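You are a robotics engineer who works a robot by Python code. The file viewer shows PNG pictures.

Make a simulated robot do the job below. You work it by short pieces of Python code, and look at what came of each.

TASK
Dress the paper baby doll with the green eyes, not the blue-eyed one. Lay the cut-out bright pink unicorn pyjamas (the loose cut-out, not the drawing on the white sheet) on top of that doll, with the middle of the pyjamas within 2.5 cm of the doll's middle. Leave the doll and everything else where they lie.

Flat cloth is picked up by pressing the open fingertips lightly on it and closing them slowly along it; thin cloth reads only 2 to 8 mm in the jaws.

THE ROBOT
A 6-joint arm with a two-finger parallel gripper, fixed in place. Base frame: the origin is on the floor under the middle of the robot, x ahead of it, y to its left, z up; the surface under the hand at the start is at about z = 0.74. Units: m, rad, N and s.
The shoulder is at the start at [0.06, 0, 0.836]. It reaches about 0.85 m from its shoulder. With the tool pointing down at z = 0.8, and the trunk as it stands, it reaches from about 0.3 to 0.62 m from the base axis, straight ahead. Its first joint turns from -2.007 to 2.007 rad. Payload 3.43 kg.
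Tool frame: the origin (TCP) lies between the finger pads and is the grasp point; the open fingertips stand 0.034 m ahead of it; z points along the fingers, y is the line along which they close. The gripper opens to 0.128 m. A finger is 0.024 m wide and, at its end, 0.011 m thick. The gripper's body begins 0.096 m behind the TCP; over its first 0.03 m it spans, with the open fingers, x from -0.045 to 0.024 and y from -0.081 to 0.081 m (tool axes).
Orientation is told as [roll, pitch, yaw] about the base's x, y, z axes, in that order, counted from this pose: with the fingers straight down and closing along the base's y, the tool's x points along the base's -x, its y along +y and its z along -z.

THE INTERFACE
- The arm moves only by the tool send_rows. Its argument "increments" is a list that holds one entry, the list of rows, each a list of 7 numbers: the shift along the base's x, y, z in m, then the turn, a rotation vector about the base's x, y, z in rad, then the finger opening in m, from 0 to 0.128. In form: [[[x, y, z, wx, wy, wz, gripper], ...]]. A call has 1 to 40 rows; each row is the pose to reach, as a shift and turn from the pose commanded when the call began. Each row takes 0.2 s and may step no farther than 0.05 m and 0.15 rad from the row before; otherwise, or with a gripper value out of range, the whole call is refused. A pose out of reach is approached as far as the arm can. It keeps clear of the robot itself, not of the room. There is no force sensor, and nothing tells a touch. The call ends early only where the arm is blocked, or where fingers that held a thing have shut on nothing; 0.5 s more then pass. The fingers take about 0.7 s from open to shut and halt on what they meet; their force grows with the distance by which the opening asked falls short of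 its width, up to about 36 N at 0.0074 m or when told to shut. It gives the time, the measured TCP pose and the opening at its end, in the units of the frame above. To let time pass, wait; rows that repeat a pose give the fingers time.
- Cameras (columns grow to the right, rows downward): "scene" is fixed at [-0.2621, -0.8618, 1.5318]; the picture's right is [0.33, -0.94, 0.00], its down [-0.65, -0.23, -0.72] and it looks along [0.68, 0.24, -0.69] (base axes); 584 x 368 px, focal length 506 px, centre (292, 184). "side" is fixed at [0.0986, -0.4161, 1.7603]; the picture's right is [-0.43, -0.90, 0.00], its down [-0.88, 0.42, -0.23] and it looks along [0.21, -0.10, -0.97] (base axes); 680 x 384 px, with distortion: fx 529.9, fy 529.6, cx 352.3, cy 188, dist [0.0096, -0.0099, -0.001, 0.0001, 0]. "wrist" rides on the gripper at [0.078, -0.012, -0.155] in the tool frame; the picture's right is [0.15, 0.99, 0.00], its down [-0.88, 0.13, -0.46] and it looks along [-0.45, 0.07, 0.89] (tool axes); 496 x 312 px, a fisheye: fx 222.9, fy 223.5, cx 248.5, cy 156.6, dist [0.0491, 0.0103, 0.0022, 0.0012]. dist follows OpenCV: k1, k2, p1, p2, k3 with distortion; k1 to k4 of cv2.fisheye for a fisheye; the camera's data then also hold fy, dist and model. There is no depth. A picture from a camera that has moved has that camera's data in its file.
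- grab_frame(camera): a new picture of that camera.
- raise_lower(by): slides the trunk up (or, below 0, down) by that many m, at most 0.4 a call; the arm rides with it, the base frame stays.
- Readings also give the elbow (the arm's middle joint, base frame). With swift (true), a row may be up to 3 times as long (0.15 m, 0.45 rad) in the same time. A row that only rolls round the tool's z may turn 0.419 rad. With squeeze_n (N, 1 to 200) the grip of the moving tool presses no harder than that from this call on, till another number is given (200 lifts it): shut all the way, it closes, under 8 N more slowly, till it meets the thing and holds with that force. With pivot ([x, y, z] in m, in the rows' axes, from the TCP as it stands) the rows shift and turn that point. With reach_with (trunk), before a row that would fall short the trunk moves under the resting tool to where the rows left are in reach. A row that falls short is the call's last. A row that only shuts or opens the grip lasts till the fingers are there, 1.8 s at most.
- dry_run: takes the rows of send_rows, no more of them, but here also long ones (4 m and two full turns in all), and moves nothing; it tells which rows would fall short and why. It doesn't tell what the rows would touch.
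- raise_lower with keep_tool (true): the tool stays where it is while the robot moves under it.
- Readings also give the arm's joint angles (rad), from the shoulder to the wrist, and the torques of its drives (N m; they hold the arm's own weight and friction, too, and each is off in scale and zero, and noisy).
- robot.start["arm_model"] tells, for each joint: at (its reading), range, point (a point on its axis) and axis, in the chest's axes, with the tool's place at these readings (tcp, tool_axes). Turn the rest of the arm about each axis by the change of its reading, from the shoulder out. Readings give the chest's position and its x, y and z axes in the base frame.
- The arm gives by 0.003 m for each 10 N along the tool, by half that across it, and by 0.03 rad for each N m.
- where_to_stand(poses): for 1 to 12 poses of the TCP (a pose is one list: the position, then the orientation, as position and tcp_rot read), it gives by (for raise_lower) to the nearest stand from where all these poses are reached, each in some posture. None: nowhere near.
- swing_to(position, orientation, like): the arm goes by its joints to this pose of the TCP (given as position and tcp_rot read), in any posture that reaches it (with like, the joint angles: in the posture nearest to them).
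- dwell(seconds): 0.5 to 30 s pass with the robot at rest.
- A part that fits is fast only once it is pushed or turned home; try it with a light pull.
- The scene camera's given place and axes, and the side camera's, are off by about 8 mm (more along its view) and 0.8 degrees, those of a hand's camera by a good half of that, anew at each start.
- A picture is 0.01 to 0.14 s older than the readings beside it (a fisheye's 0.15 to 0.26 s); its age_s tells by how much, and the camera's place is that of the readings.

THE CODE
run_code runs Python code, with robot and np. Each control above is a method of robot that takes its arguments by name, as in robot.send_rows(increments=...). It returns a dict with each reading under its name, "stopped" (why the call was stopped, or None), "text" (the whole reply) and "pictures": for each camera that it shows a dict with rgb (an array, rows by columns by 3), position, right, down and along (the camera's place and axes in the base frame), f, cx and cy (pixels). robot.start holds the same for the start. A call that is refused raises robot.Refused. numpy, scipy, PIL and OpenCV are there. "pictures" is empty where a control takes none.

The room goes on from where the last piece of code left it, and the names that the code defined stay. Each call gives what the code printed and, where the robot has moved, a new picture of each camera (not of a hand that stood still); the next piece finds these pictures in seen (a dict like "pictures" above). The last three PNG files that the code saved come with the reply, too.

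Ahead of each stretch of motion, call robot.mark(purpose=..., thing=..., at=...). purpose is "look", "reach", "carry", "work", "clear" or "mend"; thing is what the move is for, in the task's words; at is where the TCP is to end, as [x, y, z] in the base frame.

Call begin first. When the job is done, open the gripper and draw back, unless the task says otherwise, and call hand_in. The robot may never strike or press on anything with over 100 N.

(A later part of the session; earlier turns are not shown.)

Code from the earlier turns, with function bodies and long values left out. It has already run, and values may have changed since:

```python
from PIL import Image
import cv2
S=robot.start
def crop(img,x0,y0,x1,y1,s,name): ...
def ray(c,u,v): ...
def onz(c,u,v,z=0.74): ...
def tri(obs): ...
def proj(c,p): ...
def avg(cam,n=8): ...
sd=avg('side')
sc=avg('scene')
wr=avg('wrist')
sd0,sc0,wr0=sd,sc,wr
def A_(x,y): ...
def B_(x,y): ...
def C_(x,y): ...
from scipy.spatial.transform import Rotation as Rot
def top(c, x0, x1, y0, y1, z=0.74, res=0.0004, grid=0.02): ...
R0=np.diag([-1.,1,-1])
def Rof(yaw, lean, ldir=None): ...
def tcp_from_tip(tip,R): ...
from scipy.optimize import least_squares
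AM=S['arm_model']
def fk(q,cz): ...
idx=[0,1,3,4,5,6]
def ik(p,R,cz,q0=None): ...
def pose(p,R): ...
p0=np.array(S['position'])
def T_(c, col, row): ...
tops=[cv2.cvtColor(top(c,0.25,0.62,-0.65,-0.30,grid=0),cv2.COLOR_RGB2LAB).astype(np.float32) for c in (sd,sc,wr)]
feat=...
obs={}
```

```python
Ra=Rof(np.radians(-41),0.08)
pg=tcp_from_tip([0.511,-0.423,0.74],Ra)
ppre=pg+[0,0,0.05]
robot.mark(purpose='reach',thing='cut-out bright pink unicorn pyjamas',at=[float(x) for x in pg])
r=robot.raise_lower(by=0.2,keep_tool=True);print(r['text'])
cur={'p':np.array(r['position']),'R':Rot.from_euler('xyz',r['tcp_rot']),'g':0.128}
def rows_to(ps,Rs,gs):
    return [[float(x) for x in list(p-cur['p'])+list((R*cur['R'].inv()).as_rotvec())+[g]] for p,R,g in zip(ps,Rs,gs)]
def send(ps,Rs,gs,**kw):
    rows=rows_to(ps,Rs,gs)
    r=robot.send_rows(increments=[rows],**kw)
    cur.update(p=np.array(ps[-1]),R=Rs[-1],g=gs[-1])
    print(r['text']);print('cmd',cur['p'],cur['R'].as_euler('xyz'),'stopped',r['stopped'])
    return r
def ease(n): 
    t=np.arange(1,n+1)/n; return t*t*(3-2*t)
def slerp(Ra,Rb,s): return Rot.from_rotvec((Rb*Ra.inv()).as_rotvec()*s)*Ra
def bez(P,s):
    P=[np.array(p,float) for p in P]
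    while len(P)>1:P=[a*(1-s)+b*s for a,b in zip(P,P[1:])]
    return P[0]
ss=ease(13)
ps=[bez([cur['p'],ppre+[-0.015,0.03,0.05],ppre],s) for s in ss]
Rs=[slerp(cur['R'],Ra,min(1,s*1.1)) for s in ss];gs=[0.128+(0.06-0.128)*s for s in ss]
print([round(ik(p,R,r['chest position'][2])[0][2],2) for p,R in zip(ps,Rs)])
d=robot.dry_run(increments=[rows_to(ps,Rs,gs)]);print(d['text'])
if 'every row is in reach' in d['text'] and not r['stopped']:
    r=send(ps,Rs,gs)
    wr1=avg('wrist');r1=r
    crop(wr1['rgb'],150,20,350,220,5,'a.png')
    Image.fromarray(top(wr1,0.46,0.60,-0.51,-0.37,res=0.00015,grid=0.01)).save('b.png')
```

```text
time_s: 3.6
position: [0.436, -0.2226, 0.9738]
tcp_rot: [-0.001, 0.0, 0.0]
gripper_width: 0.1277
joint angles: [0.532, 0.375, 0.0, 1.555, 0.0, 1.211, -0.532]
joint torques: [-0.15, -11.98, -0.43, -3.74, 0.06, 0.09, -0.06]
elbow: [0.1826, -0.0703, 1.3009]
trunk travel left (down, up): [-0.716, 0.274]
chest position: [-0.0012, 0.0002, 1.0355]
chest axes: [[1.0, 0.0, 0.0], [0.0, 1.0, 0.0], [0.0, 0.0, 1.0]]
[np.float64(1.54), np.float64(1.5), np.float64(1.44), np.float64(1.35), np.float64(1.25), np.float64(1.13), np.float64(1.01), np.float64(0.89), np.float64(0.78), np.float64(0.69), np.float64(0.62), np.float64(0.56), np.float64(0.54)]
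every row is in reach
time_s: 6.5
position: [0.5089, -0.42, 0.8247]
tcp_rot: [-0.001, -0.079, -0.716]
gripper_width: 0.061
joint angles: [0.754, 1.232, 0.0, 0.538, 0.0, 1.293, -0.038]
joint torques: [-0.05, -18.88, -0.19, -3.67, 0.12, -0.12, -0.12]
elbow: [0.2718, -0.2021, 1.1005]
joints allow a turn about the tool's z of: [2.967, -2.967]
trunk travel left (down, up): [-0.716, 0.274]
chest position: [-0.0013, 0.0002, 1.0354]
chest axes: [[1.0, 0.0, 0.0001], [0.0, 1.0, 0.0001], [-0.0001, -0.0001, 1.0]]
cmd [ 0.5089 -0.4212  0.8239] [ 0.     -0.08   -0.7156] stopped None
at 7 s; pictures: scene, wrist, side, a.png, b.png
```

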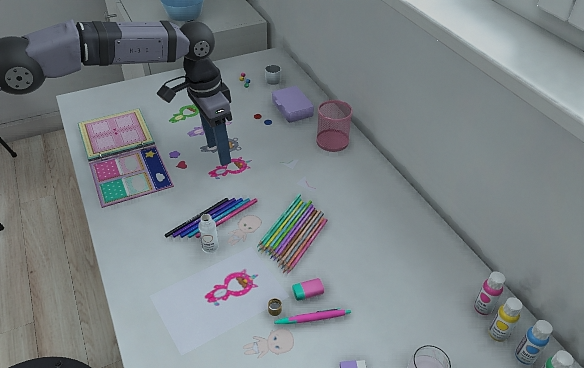

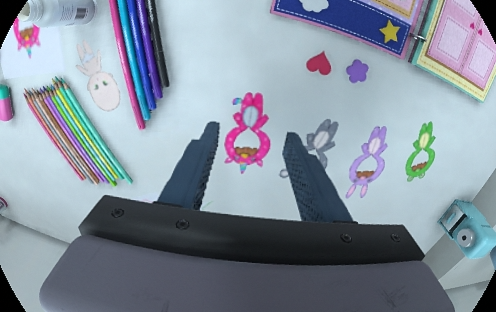

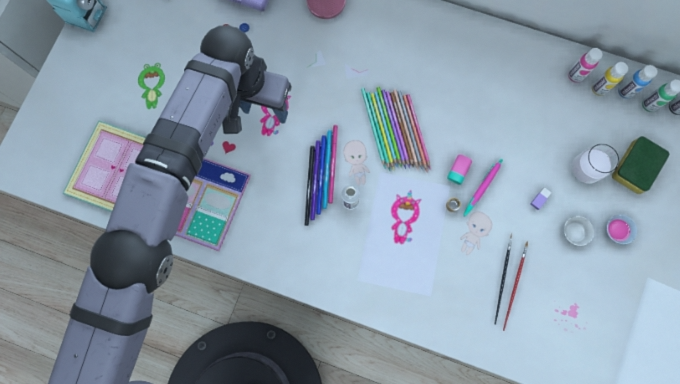

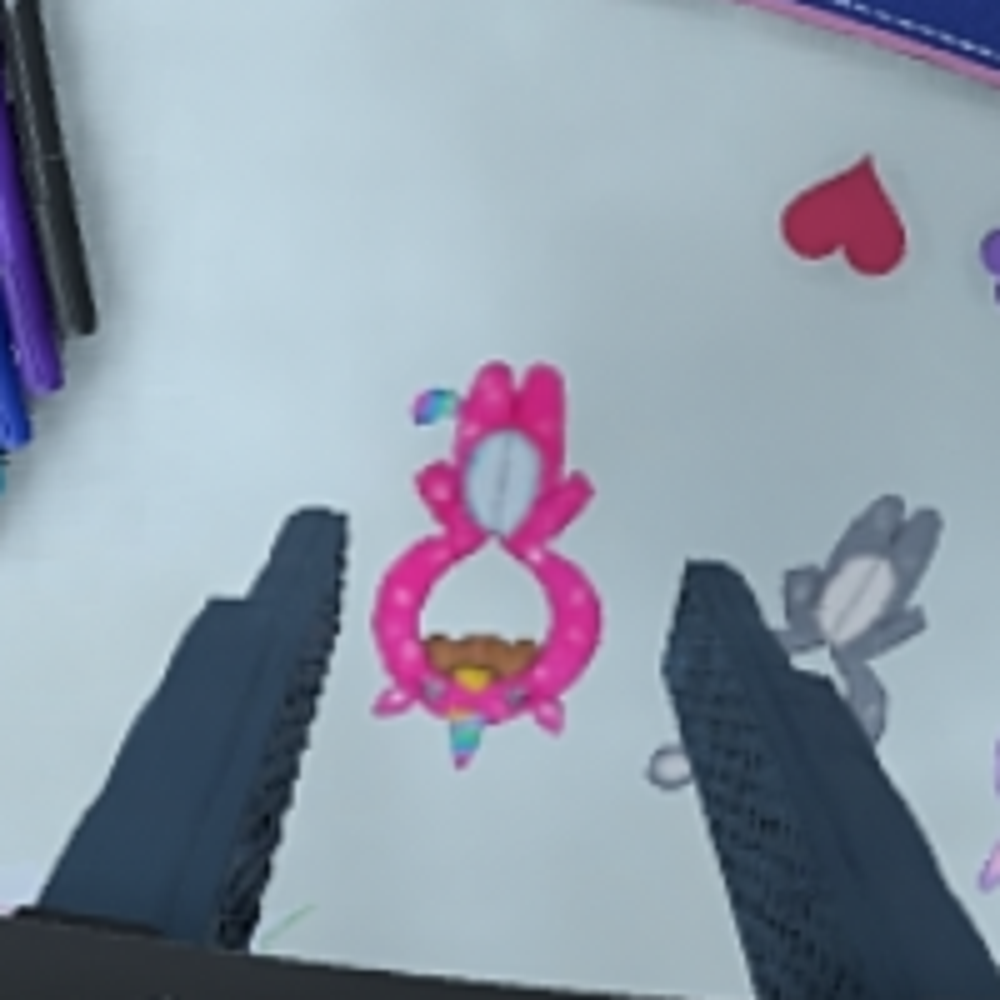

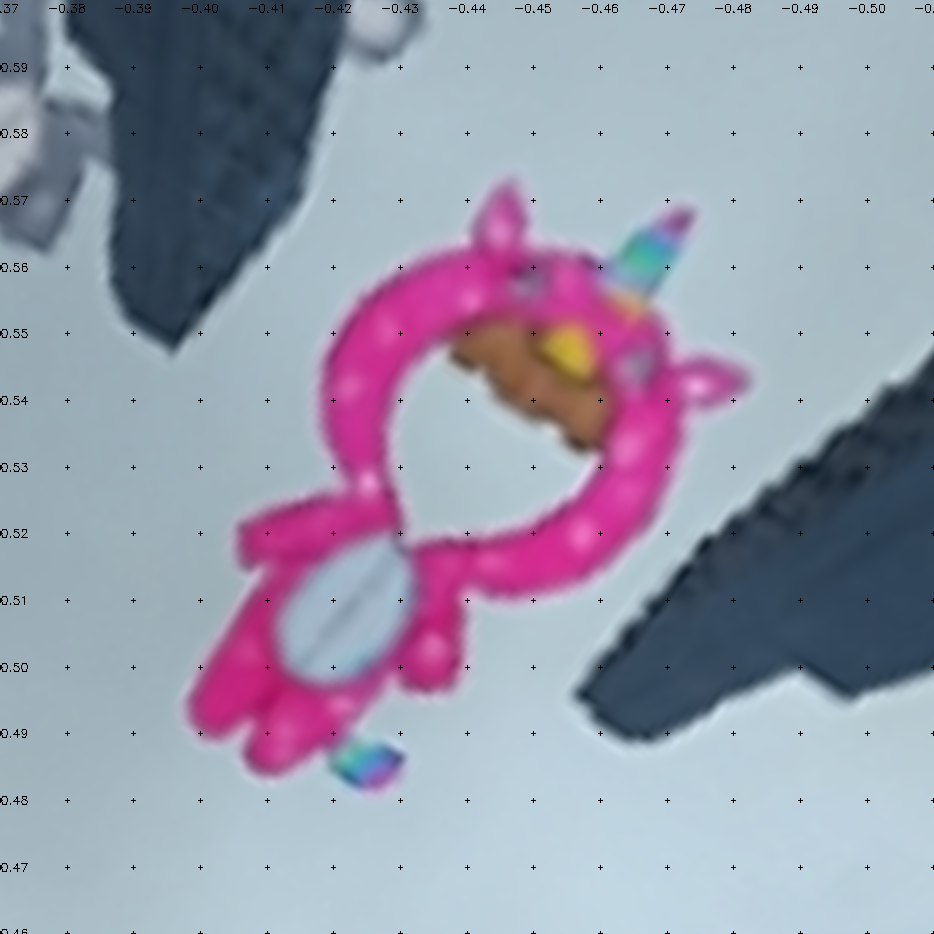

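```python
cams=[sd0,sc0,wr0,wr1]
X1,Y1,res=0.75,-0.15,0.0005
tv=[top(c,0.15,X1,-0.70,Y1,res=res,grid=0) for c in cams]
tl=[cv2.GaussianBlur(cv2.cvtColor(t,cv2.COLOR_RGB2LAB).astype(np.float32),(0,0),1.5) for t in tv]
def w2t(x,y): return int(round((Y1-y)/res)),int(round((X1-x)/res))
def t2i(c,col,row): return proj(c,[X1-row*res,Y1-col*res,0.74])[0]
F={'belly':((270,122),30,[1,2,3]),'fringe':((277,100),24,[1,2,3]),'heart':((229,147),24,[1,2,3]),'flower':((206,142),26,[1,2,3]),'eyes':((356,157),30,[1,2,3]),'nappy':((359,175),30,[1,2,3]),'scrap1':((316,61),28,[1,2]),'scrap2':((357,71),28,[1,2]),'greybelly':((229,104),26,[1,3]),'lilbelly':((194,96),30,[1,2,3]),'lilfr':((198,73),30,[1,2,3]),'greenbelly':((151,94),16,[1,2,3]),'dfr':((406,205),26,[1,3]),'blue':((478,228),30,[1])}
OB=[];names=list(F)
for n,(k,(px,h,js)) in enumerate(F.items()):
    x,y=w2t(*onz(sd0,*px)[:2]);t=tl[0][y-h:y+h+1,x-h:x+h+1];OB.append((n,0,t2i(sd0,x,y)))
    for j in js:
        y0=max(0,y-h-40);x0=max(0,x-h-40)
        m=cv2.matchTemplate(tl[j][y0:y+h+41,x0:x+h+41],t,cv2.TM_CCOEFF_NORMED)
        _,mx,_,l=cv2.minMaxLoc(m)
        try:
            a,b,c_=m[l[1],l[0]-1:l[0]+2];dx=.5*(a-c_)/(a-2*b+c_);a,b,c_=m[l[1]-1:l[1]+2,l[0]];dy=.5*(a-c_)/(a-2*b+c_)
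        except Exception: continue
        print(k,j,round(mx,2),round(x0+l[0]+h-x+dx,1),round(y0+l[1]+h-y+dy,1))
        if mx>0.8: OB.append((n,j,t2i(cams[j],x0+l[0]+h+dx,y0+l[1]+h+dy)))
crop(wr0['rgb'],160,100,350,175,7,'a.png');crop(wr1['rgb'],190,105,320,170,10,'b.png')
```

```text
belly 1 0.96 -14.9 16.4
belly 2 0.99 -13.3 4.9
belly 3 0.97 -9.1 7.4
fringe 1 0.96 -15.9 19.5
fringe 2 0.99 -15.5 5.9
fringe 3 0.98 -12.3 9.9
heart 1 0.93 -13.5 13.7
heart 2 0.91 -11.1 6.2
heart 3 0.98 -3.9 8.6
flower 1 0.89 -12.3 14.6
flower 2 0.99 -9.4 8.2
flower 3 0.98 -2.4 11.6
eyes 1 0.97 -19.9 10.0
eyes 2 0.97 -15.0 -2.4
eyes 3 0.97 -12.2 -3.0
nappy 1 0.88 -20.0 7.9
nappy 2 0.88 -14.0 -3.7
nappy 3 0.92 -10.7 -4.5
scrap1 1 0.92 -18.1 24.3
scrap1 2 0.95 -19.3 5.8
scrap2 1 0.93 -24.0 20.9
scrap2 2 0.95 -22.2 1.3
greybelly 1 0.97 -13.1 19.5
greybelly 3 0.98 -7.2 13.2
lilbelly 1 0.95 -10.9 21.3
lilbelly 2 0.99 -11.8 12.1
lilbelly 3 0.98 -4.8 18.1
lilfr 1 0.95 -10.9 24.2
lilfr 2 0.98 -13.3 12.9
lilfr 3 0.99 -7.1 20.8
greenbelly 1 0.94 -8.8 22.3
greenbelly 2 0.98 -10.0 15.7
greenbelly 3 0.99 -0.8 23.7
dfr 1 0.98 -21.5 4.1
dfr 3 0.99 -11.2 -10.6
blue 1 0.88 -20.6 -7.8
at 7 s; pictures: a.png, b.png
```

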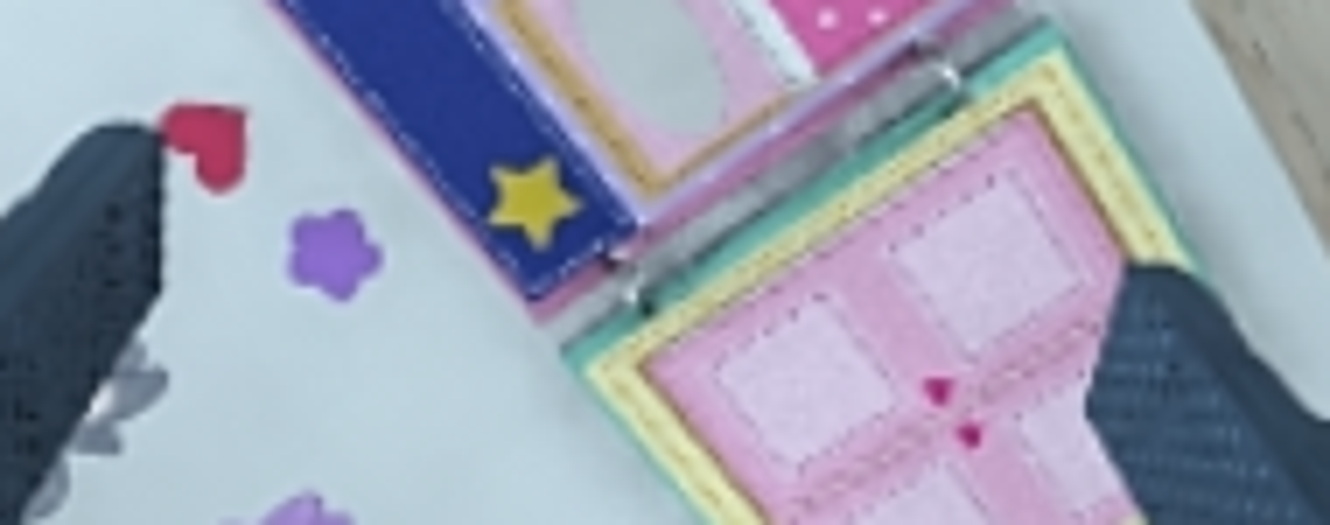

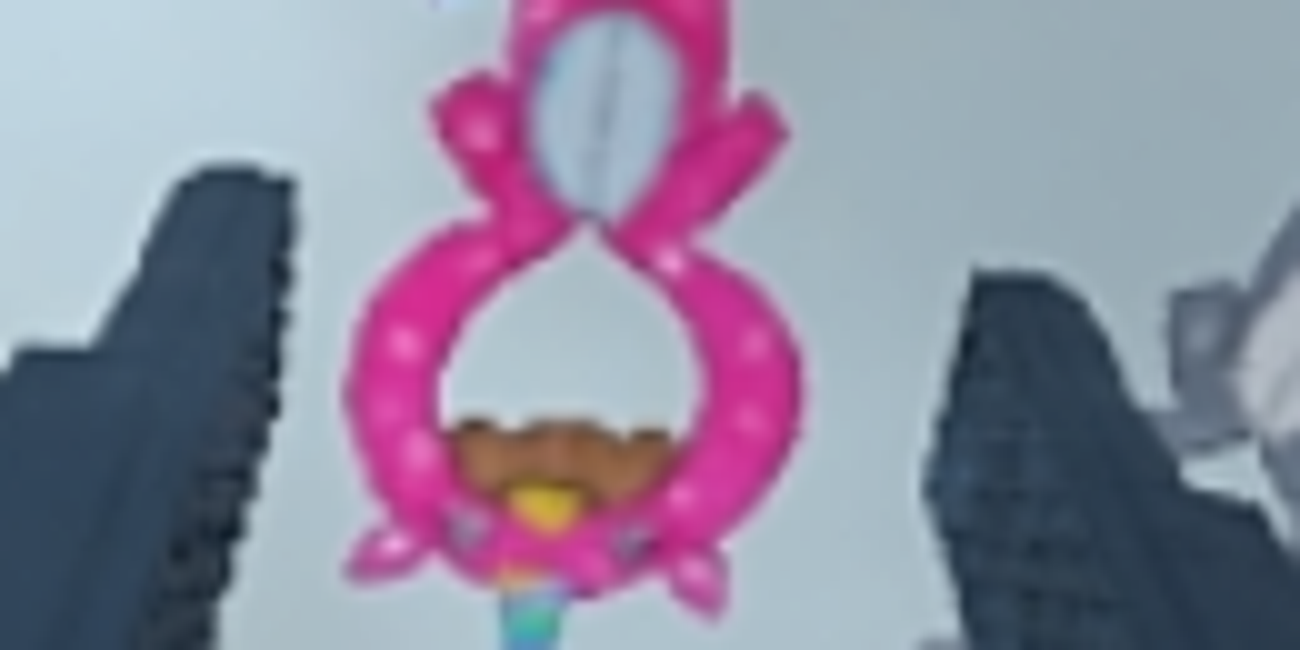

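```python
def cp(x0,y0,s,x,y): return np.array([x0+(x+.5)/s-.5,y0+(y+.5)/s-.5])
tool={2:(np.array(S['position']),Rot.from_euler('xyz',S['tcp_rot']).as_matrix()@R0,S['gripper_width']),3:(np.array(r1['position']),Rot.from_euler('xyz',r1['tcp_rot']).as_matrix()@R0,r1['gripper_width'])}
for j in(2,3):
    p,R,g=tool[j];c=cams[j];print(R.T@(c['position']-p),R.T@c['right'],R.T@c['along'])
FT=[(2,1,-1,cp(160,100,7,163,128)),(2,-1,-1,cp(160,100,7,162,290)),(2,1,1,cp(160,100,7,1124,262)),(2,-1,1,cp(160,100,7,1085,412)),(3,1,-1,cp(190,105,10,298,177)),(3,1,1,cp(190,105,10,972,269)),(3,-1,1,cp(190,105,10,922,485))]
# nominal hand-eye
p,R,g=tool[3];c=cams[3]
HEp=np.mean([tool[j][1].T@(cams[j]['position']-tool[j][0]) for j in(2,3)],0)
HER=Rot.from_matrix(np.mean([tool[j][1].T@np.array([cams[j]['right'],cams[j]['down'],cams[j]['along']]).T for j in(2,3)],0)).as_matrix()
def adj(c,d):
    Rc=np.array([c['right'],c['down'],c['along']]).T
    c=dict(c);c['position']=np.array(c['position'])+Rc@d[:3];Rn=Rc@Rot.from_rotvec(d[3:]).as_matrix()
    c['right'],c['down'],c['along']=Rn.T;return c
P0=np.array([onz(sd0,*[o[2] for o in OB if o[0]==n and o[1]==0][0])[:2] for n in range(len(names))])
def unpack(x): return [adj(cams[0],x[0:6]),adj(cams[1],x[6:12]),adj(adj(cams[2],x[12:18]),x[21:27]),adj(cams[3],x[12:18])],x[18],x[19],x[20],x[27:].reshape(-1,2)
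def f(x):
    cs,z,hw,tz,Pp=unpack(x);r=[]
    for n,j,uv in OB:
        r+=list((proj(cs[j],[*Pp[n],z+(0.002 if names[n] in('heart','flower') else 0)])[0]-uv)/0.25)
    for j,sx,sy,uv in FT:
        p,R,g=tool[j];r+=list((proj(cs[j],p+R@[sx*hw,sy*g/2,tz])[0]-uv)/0.7)
    r+=list(x[0:3]/.008)+list(x[3:6]/.01)+list(x[6:9]/.008)+list(x[9:12]/.01)+list(x[12:15]/.004)+list(x[15:18]/.006)+[(z-.74)/.005,(hw-.012)/.001,(tz-.034)/.0005]+list(x[21:24]/.0005)+list(x[24:27]/.001)
    return np.array(r)
x0=np.r_[np.zeros(18),.74,.012,.034,np.zeros(6),P0.ravel()]
sol=least_squares(f,x0,x_scale=0.001);X=sol.x;sig=np.sqrt(np.diag(np.linalg.inv(sol.jac.T@sol.jac)))
print(X[:27],sig[:21],np.sqrt(np.mean(sol.fun**2)));print(sol.fun[2*len(OB):2*len(OB)+14])
cs,zt,hw,tz,Pp=unpack(X)
for n,p in zip(names,Pp):print(n,p)
Image.fromarray(top(cs[3],0.46,0.60,-0.51,-0.37,z=zt,res=0.00015,grid=0.01)).save('a.png')
Image.fromarray(top(cs[0],0.26,0.43,-0.62,-0.46,z=zt,res=0.00018,grid=0.01)).save('b.png')
Image.fromarray(top(cs[3],0.26,0.43,-0.62,-0.46,z=zt,res=0.00018,grid=0.01)).save('c.png')
```

```text
[ 0.0772 -0.0125 -0.1569] [ 0.1456  0.9894 -0.0004] [-0.4504  0.0667  0.8903]
[ 0.0766 -0.0131 -0.1559] [0.1458 0.9892 0.0032] [-0.4493  0.0633  0.8911]
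[ 0.0019 -0.0036  0.0111 -0.006  -0.0034 -0.0056  0.0024  0.0055 -0.0141
  0.0037  0.0061 -0.0078 -0.0006 -0.0001  0.0011  0.0007 -0.0008  0.0075
  0.7331  0.0114  0.0339 -0.0007 -0.0002  0.0001  0.0004 -0.0007 -0.0008] [0.0044 0.0046 0.0027 0.0043 0.0041 0.0025 0.0033 0.0034 0.0037 0.0028
 0.0028 0.0026 0.0004 0.0006 0.0011 0.0022 0.0019 0.0021 0.0015 0.0003
 0.0005] 0.6414028683740641
[ 0.3743  0.69   -0.1521  0.3406 -0.25   -0.5997 -1.0551 -0.8249  0.6032
  0.1435  0.0833 -0.1072  0.1261  0.8178]
belly [ 0.5106 -0.4253]
fringe [ 0.5483 -0.4568]
heart [ 0.4963 -0.3296]
flower [ 0.5257 -0.2919]
eyes [ 0.3692 -0.5513]
nappy [ 0.3334 -0.5405]
scrap1 [ 0.5929 -0.565 ]
scrap2 [ 0.5367 -0.6322]
greybelly [ 0.582  -0.3647]
lilbelly [ 0.6289 -0.3062]
lilfr [ 0.6727 -0.3325]
greenbelly [ 0.6702 -0.2283]
dfr [ 0.2396 -0.5978]
blue [ 0.1413 -0.7046]
at 7 s; pictures: a.png, b.png, c.png
```

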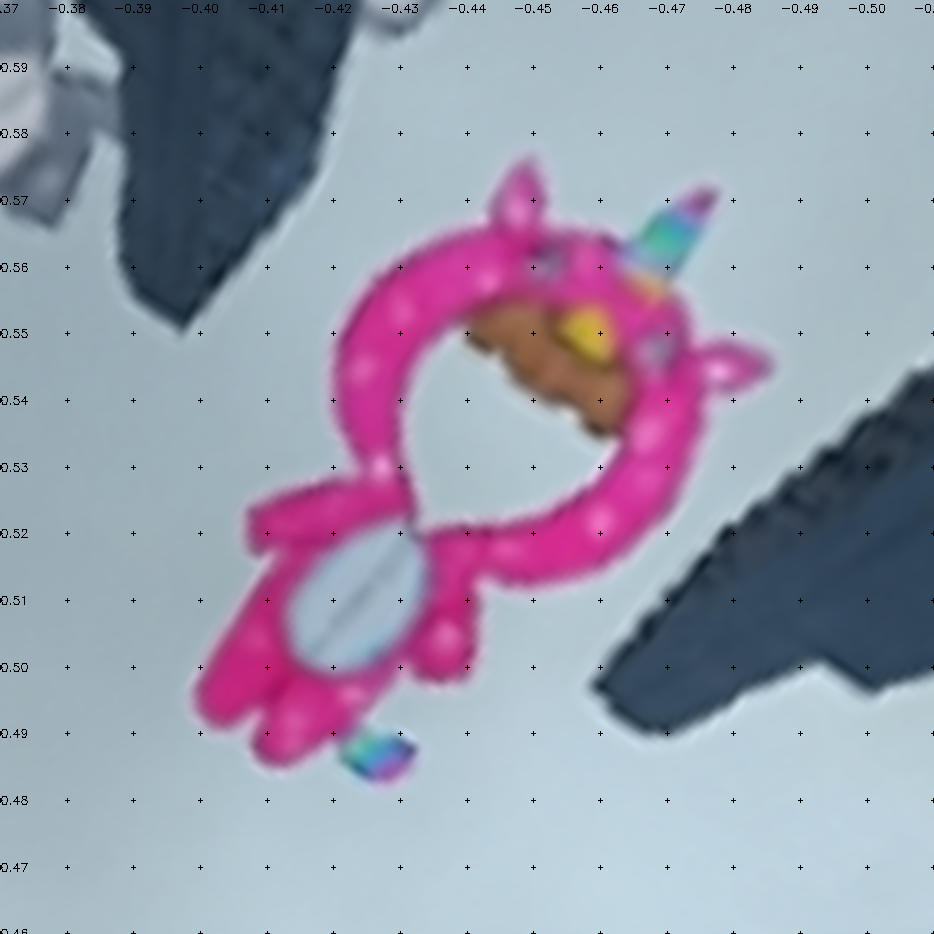

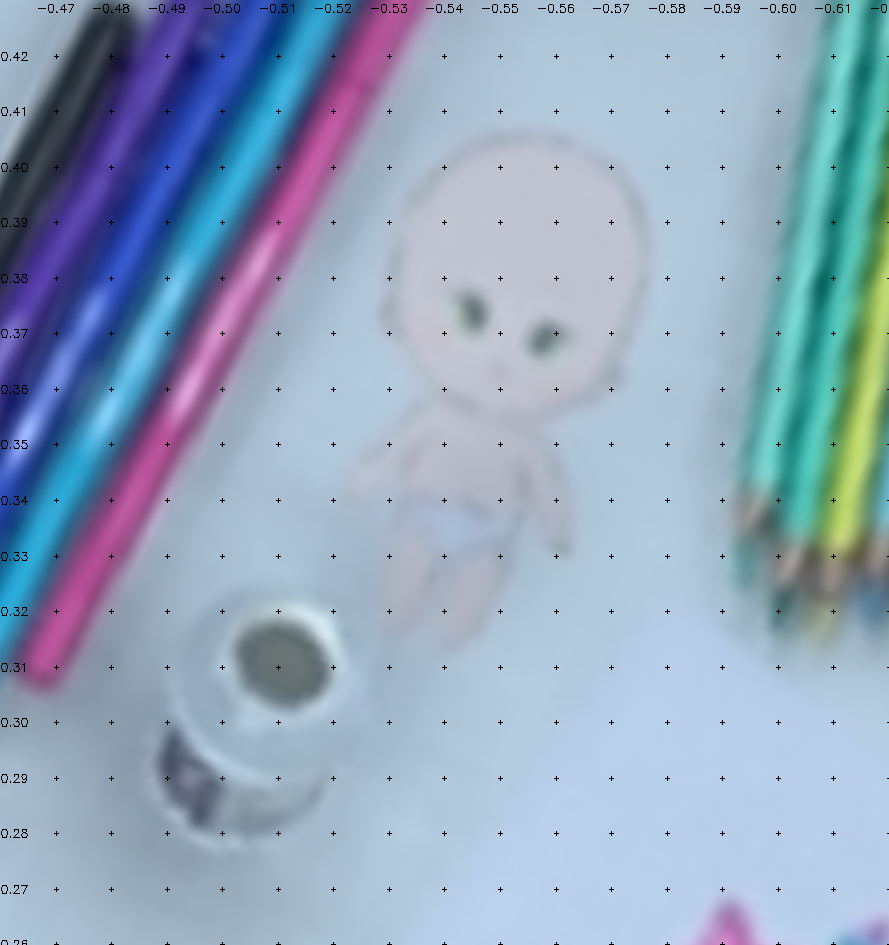

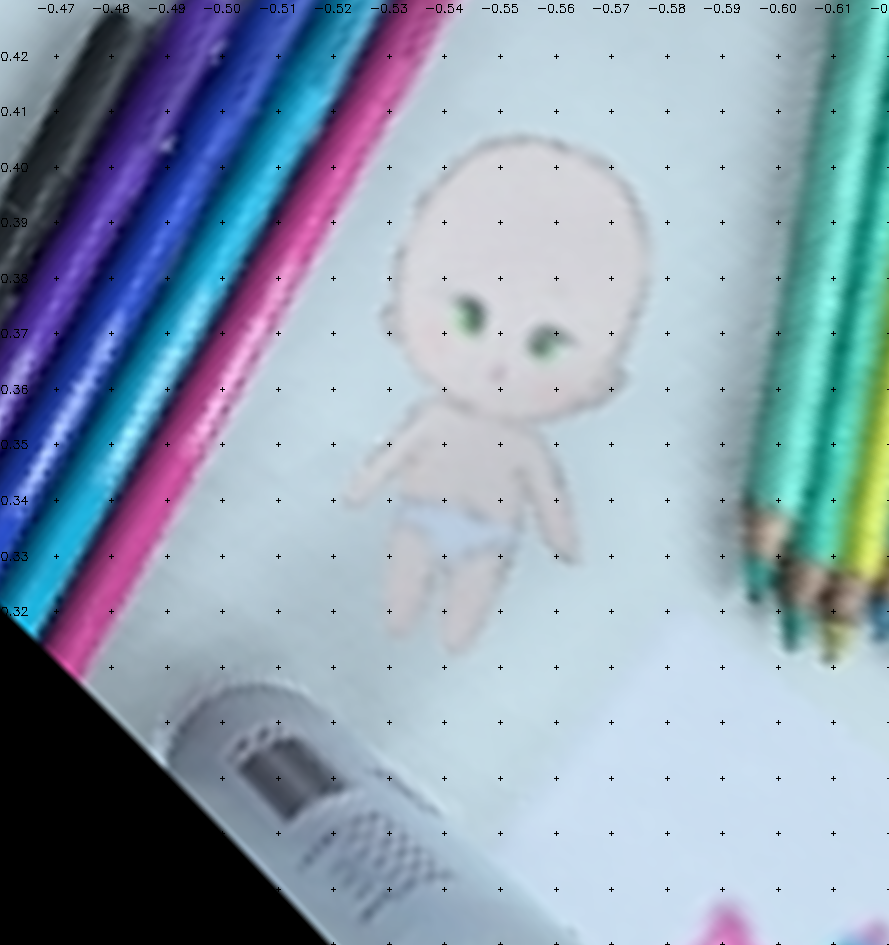

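```python
tipxy=np.array([0.512,-0.425])
Ra=Rof(np.radians(-40.5),0.08)
robot.mark(purpose='reach',thing='cut-out bright pink unicorn pyjamas',at=[float(x) for x in tcp_from_tip([*tipxy,0.735],Ra)])
pt=tcp_from_tip([*tipxy,0.742],Ra)
ss=ease(7);pc=cur['p'].copy()
r2=send([pc+(pt-pc)*s for s in ss],[slerp(cur['R'],Ra,s) for s in ss],[0.052,0.043,0.034,0.025,0.025,0.025,0.025])
wr2=avg('wrist')
crop(wr2['rgb'],190,85,320,195,9,'a.png')
c2=adj(wr2,X[12:18])
Image.fromarray(top(c2,0.46,0.60,-0.51,-0.37,z=zt,res=0.00015,grid=0.01)).save('b.png')
```

```text
time_s: 8.2
position: [0.5122, -0.4234, 0.7755]
tcp_rot: [-0.002, -0.076, -0.706]
gripper_width: 0.0251
joint angles: [0.754, 1.34, 0.0, 0.487, 0.002, 1.237, -0.049]
joint torques: [-0.52, -18.97, -0.38, -4.12, 0.02, -0.01, -0.05]
elbow: [0.2783, -0.2031, 1.0677]
joints allow a turn about the tool's z of: [2.967, -2.967]
trunk travel left (down, up): [-0.716, 0.274]
chest position: [-0.0011, 0.0001, 1.0354]
chest axes: [[1.0, 0.0, -0.0001], [0.0, 1.0, 0.0001], [0.0001, -0.0001, 1.0]]
cmd [ 0.5099 -0.4232  0.7759] [ 0.     -0.08   -0.7069] stopped None
at 8 s; pictures: scene, wrist, side, a.png, b.png
```

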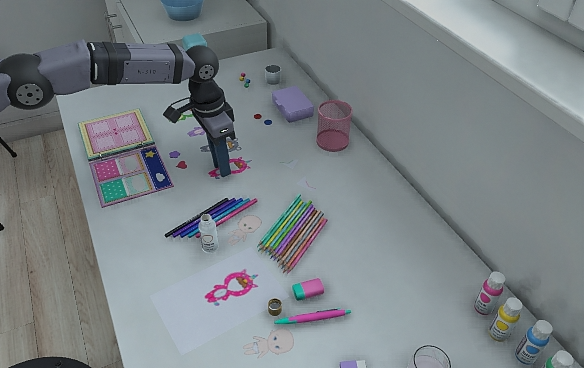

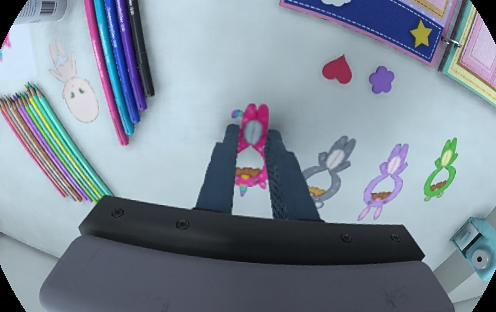

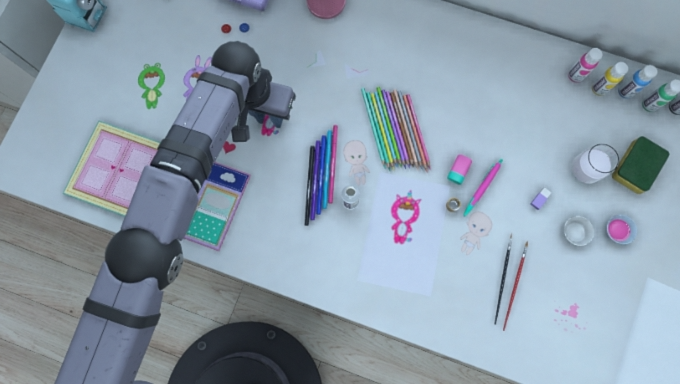

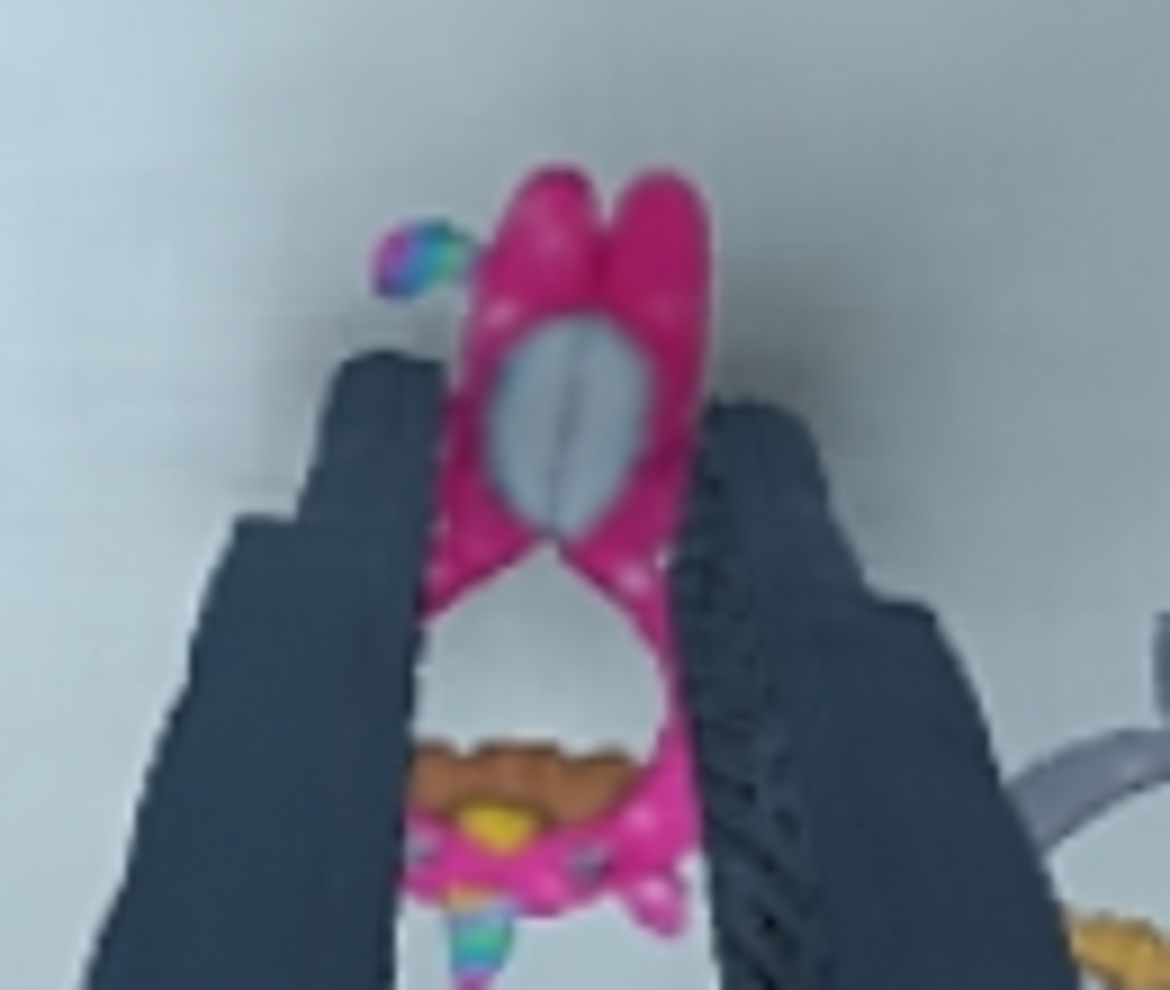

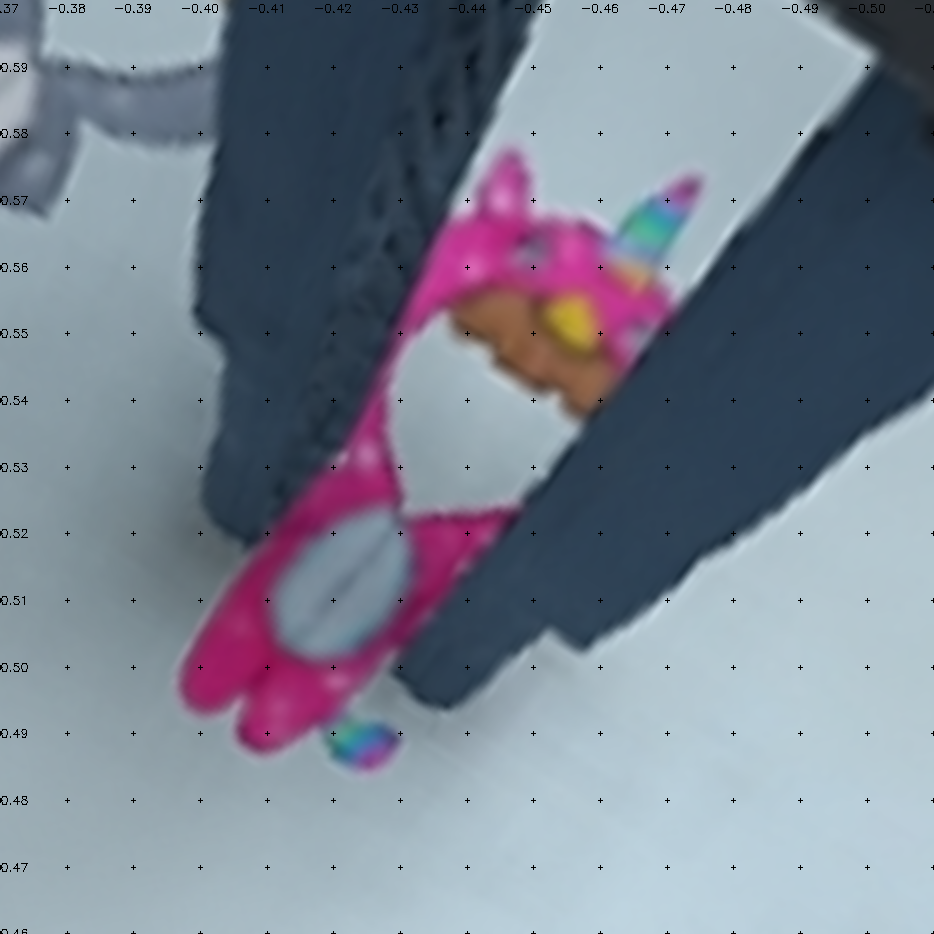

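```python
cams=[sd0,sc0,wr0,wr1,wr2]
tool[4]=(np.array(r2['position']),Rot.from_euler('xyz',r2['tcp_rot']).as_matrix()@R0,r2['gripper_width'])
for r_ in (S,r1,r2):
    p,R=fk(r_['joint angles'],1.0355 if r_ is not S else .8355);print(p,r_['position'],Rot.from_matrix(R@R0).as_euler('xyz'),r_['tcp_rot'])
cmdp={2:(np.array([0.4366,-0.2219,0.9743]),Rot.identity()),3:(ppre,Rof(np.radians(-41),0.08)),4:(pt,Ra)}
def wcam(c,p,R):
    c=dict(c);M=R.as_matrix()@R0;c['position']=p+M@HEp;c['right'],c['down'],c['along']=(M@HER).T;return c
cc=[cs[0],cs[1]]+[adj(wcam(cams[j],*cmdp[j]),X[12:18]) for j in(2,3,4)]
tl=[cv2.GaussianBlur(cv2.cvtColor(top(c,0.15,X1,-0.70,Y1,z=zt,res=res,grid=0),cv2.COLOR_RGB2LAB).astype(np.float32),(0,0),1.5) for c in cc]
def t2i(c,col,row): return proj(c,[X1-row*res,Y1-col*res,zt])[0]
F={'legs':((0.493,-0.412),14,[0,1,2,4]),'fringe':((0.555,-0.458),20,[0,1,2,4]),'heart':((0.4963,-0.3296),24,[0,1,4]),'flower':((0.5257,-0.2919),26,[0,1,2,4]),'eyes':((0.3692,-0.5513),30,[0,1,2,4]),'nappy':((0.337,-0.543),30,[0,1,2,4]),'greybelly':((0.575,-0.358),24,[0,1,4]),'lilbelly':((0.6289,-0.3062),30,[0,1,2,4]),'lilfr':((0.6727,-0.3325),30,[0,1,2,4]),'greenbelly':((0.6702,-0.2283),16,[0,1,2,4]),'dfr':((0.2396,-0.5978),26,[0,1])}
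OB=[];names=list(F)
for n,(k,(w,h,js)) in enumerate(F.items()):
    x,y=w2t(*w);t=tl[3][y-h:y+h+1,x-h:x+h+1];OB.append((n,3,t2i(cc[3],x,y)))
    for j in js:
        y0=y-h-12;x0=x-h-12
        m=cv2.matchTemplate(tl[j][y0:y+h+13,x0:x+h+13],t,cv2.TM_CCOEFF_NORMED)
        _,mx,_,l=cv2.minMaxLoc(m)
        try:
            a,b,c_=m[l[1],l[0]-1:l[0]+2];dx=.5*(a-c_)/(a-2*b+c_);a,b,c_=m[l[1]-1:l[1]+2,l[0]];dy=.5*(a-c_)/(a-2*b+c_)
        except Exception: continue
        if mx>0.85: OB.append((n,j,t2i(cc[j],x0+l[0]+h+dx,y0+l[1]+h+dy)))
FT2=FT+[(4,1,-1,cp(190,85,9,447,364)),(4,1,1,cp(190,85,9,705,402))]
base=[sd0,sc0]+[wcam(cams[j],*cmdp[j]) for j in(2,3,4)]
def unpack2(x):
    tp={j:(cmdp[j][0]+x[21+6*(j-2):24+6*(j-2)],Rot.from_rotvec(x[24+6*(j-2):27+6*(j-2)])*cmdp[j][1]) for j in(2,3,4)}
    return [adj(sd0,x[0:6]),adj(sc0,x[6:12])]+[adj(wcam(cams[j],*tp[j]),x[12:18]) for j in(2,3,4)],tp,x[18],x[19],x[20],x[39:].reshape(-1,2)
def f2(x):
    cs,tp,z,hw,tz,Pp=unpack2(x);r=[]
    for n,j,uv in OB: r+=list((proj(cs[j],[*Pp[n],z+(0.002 if names[n] in('heart','flower') else 0)])[0]-uv)/0.25)
    for j,sx,sy,uv in FT2:
        r+=list((proj(cs[j],tp[j][0]+tp[j][1].as_matrix()@R0@[sx*hw,sy*tool[j][2]/2,tz])[0]-uv)/0.7)
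    r+=list(x[0:3]/.008)+list(x[3:6]/.01)+list(x[6:9]/.008)+list(x[9:12]/.01)+list(x[12:15]/.004)+list(x[15:18]/.006)+[(z-.74)/.005,(hw-.012)/.001,(tz-.034)/.0005]+list(x[21:39]/np.tile([.001,.001,.0007,.003,.003,.003],3))
    return np.array(r)
sol=least_squares(f2,np.r_[X[:21],np.zeros(18),np.array([v[0] for v in F.values()]).ravel()],x_scale=0.001);X2=sol.x
sig=np.sqrt(np.diag(np.linalg.inv(sol.jac.T@sol.jac)))
print(X2[:39],sig[18],np.sqrt(np.mean(sol.fun**2)),len(OB))
cs2,tp2,zt2,_,_,Pp2=unpack2(X2);print(Pp2)
```

```text
[ 0.4364 -0.2216  0.9743] [0.437, -0.2222, 0.9739] [0.0007 0.0013 0.    ] [-0.001, 0.0, 0.0]
[ 0.5086 -0.4212  0.8253] [0.5089, -0.42, 0.8247] [-0.003  -0.0785 -0.7159] [-0.001, -0.079, -0.716]
[ 0.5112 -0.423   0.7761] [0.5122, -0.4234, 0.7755] [-0.0019 -0.0775 -0.7055] [-0.002, -0.076, -0.706]
[-0.0001 -0.0007  0.0117 -0.0032 -0.0019 -0.0052  0.009   0.005  -0.0087
  0.003   0.0001 -0.0059 -0.001  -0.0001  0.0014  0.0015 -0.0006  0.0051
  0.7328  0.0113  0.0339  0.     -0.0002 -0.0001  0.0014 -0.0011 -0.0002
  0.      0.001   0.0002 -0.0002  0.0003 -0.0014 -0.     -0.0006  0.0002
  0.0009  0.0014 -0.0003] 0.0014938359589959003 0.40015268072969556 51
[[ 0.4928 -0.4114]
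 [ 0.5547 -0.4574]
 [ 0.4955 -0.3294]
 [ 0.5243 -0.2921]
 [ 0.3687 -0.5513]
 [ 0.3366 -0.5428]
 [ 0.5747 -0.3574]
 [ 0.6284 -0.3055]
 [ 0.672  -0.3319]
 [ 0.6692 -0.2281]
 [ 0.2386 -0.5984]]
at 8 s; pictures: none, as the robot has not moved
```

```python
u=np.array([np.cos(np.radians(-40.5)),np.sin(np.radians(-40.5))])
tipxy=np.array([0.512,-0.425])+0.003*u+np.array([-0.0003,-0.0004])
pt3=tcp_from_tip([*tipxy,0.7328],Ra);pc=cur['p'].copy()
robot.mark(purpose='reach',thing='cut-out bright pink unicorn pyjamas',at=[float(x) for x in pt3])
ss=[0.3,0.55,0.75,0.9,1]
r3=send([pc+(pt3-pc)*s for s in ss],[Ra]*5,[0.022]*5)
print(fk(r3['joint angles'],1.0355)[0])
wr3=avg('wrist')
crop(wr3['rgb'],190,85,320,195,9,'a.png')
```

```text
time_s: 9.3
position: [0.5123, -0.4242, 0.7739]
tcp_rot: [-0.002, -0.08, -0.707]
gripper_width: 0.022
joint angles: [0.756, 1.379, 0.0, 0.414, 0.003, 1.269, -0.049]
joint torques: [-0.23, -11.55, -0.4, -1.37, -0.08, -0.67, -0.06]
elbow: [0.2784, -0.2072, 1.0592]
joints allow a turn about the tool's z of: [2.967, -2.967]
trunk travel left (down, up): [-0.716, 0.274]
chest position: [-0.0008, 0.0019, 1.0353]
chest axes: [[1.0, 0.0, 0.0011], [0.0, 1.0, -0.001], [-0.0011, 0.001, 1.0]]
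cmd [ 0.5119 -0.4256  0.7667] [ 0.     -0.08   -0.7069] stopped None
[ 0.5126 -0.4257  0.7749]
at 9 s; pictures: scene, wrist, side, a.png
```

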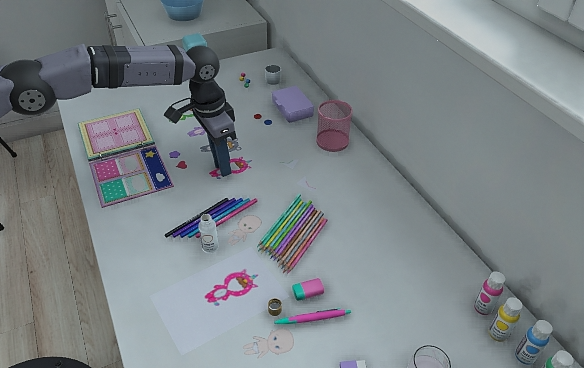

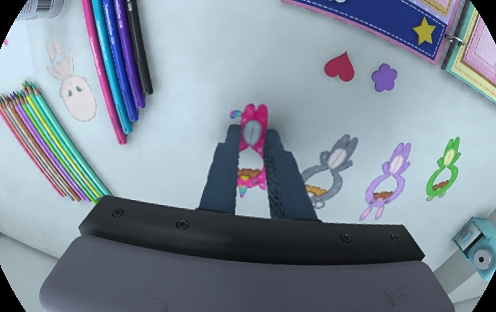

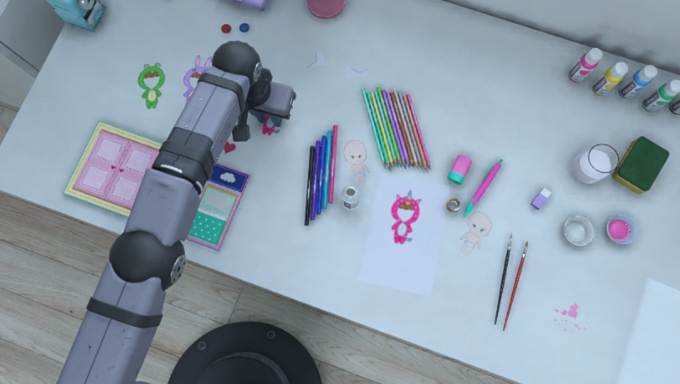

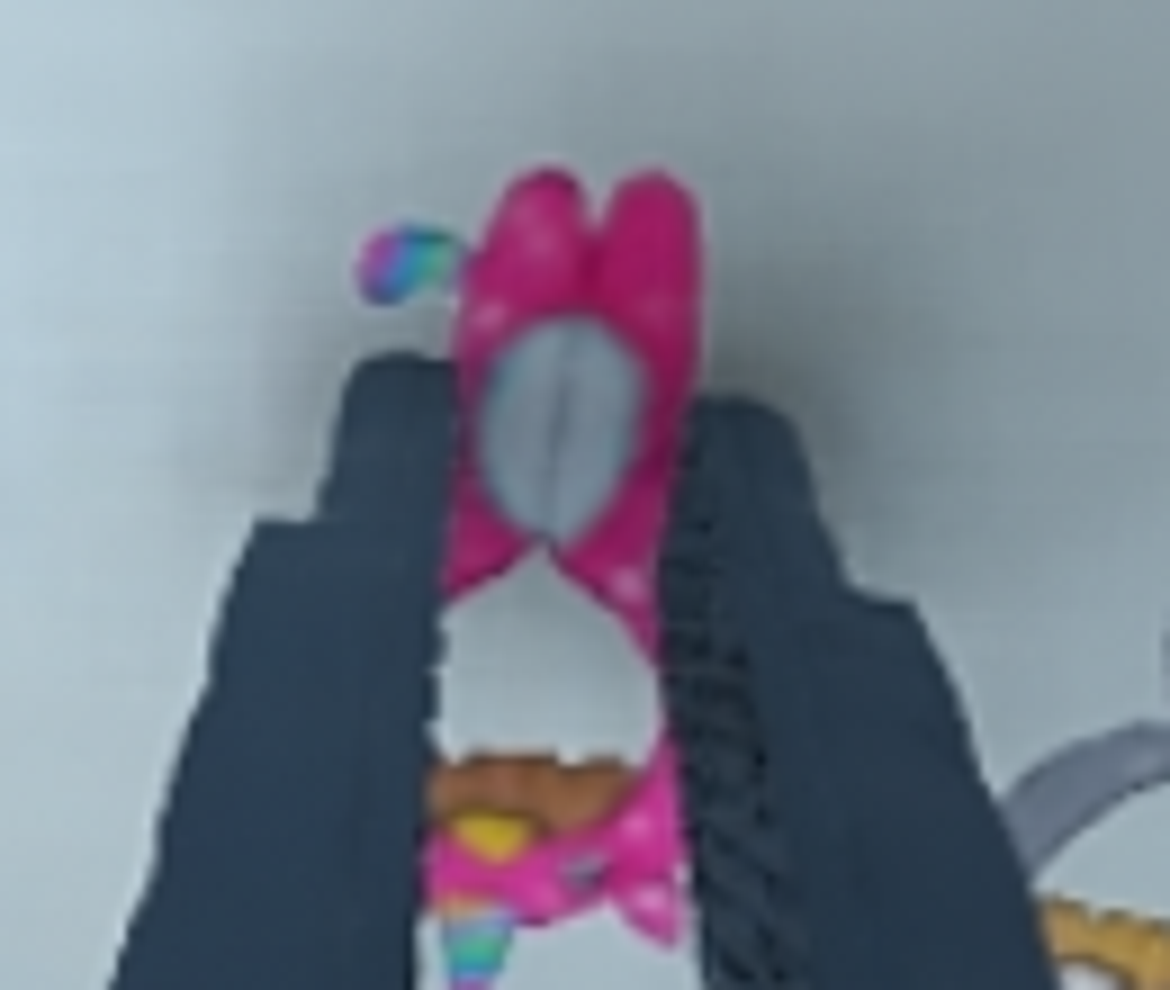

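```python
pc=cur['p'].copy();p4=pc.copy();p4[2]=0.7712
robot.mark(purpose='reach',thing='cut-out bright pink unicorn pyjamas',at=[float(x) for x in p4])
gs=[0.022,0.0188,0.0156,0.0124,0.0092,0.006,0.0]
r4=send([p4]*len(gs),[Ra]*len(gs),gs,squeeze_n=15)
print(fk(r4['joint angles'],1.0355)[0])
wr4=avg('wrist');sc4=avg('scene')
crop(wr4['rgb'],190,85,320,195,9,'a.png')
crop(sc4['rgb'],190,130,270,195,12,'b.png')
```

```text
time_s: 16.4
position: [0.5129, -0.4258, 0.7749]
tcp_rot: [0.0, -0.089, -0.708]
gripper_width: 0.0002
joint angles: [0.756, 1.353, 0.0, 0.466, 0.007, 1.237, -0.051]
joint torques: [-0.36, -14.91, -0.55, -2.4, 0.07, -0.01, -0.08]
elbow: [0.2769, -0.2043, 1.0663]
joints allow a turn about the tool's z of: [2.967, -2.967]
trunk travel left (down, up): [-0.716, 0.274]
chest position: [-0.0003, 0.0014, 1.0352]
chest axes: [[1.0, 0.0, 0.0006], [0.0, 1.0, -0.0005], [-0.0006, 0.0005, 1.0]]
cmd [ 0.5119 -0.4256  0.7712] [ 0.     -0.08   -0.7069] stopped None
[ 0.5132 -0.4249  0.7749]
at 16 s; pictures: scene, wrist, side, a.png, b.png
```

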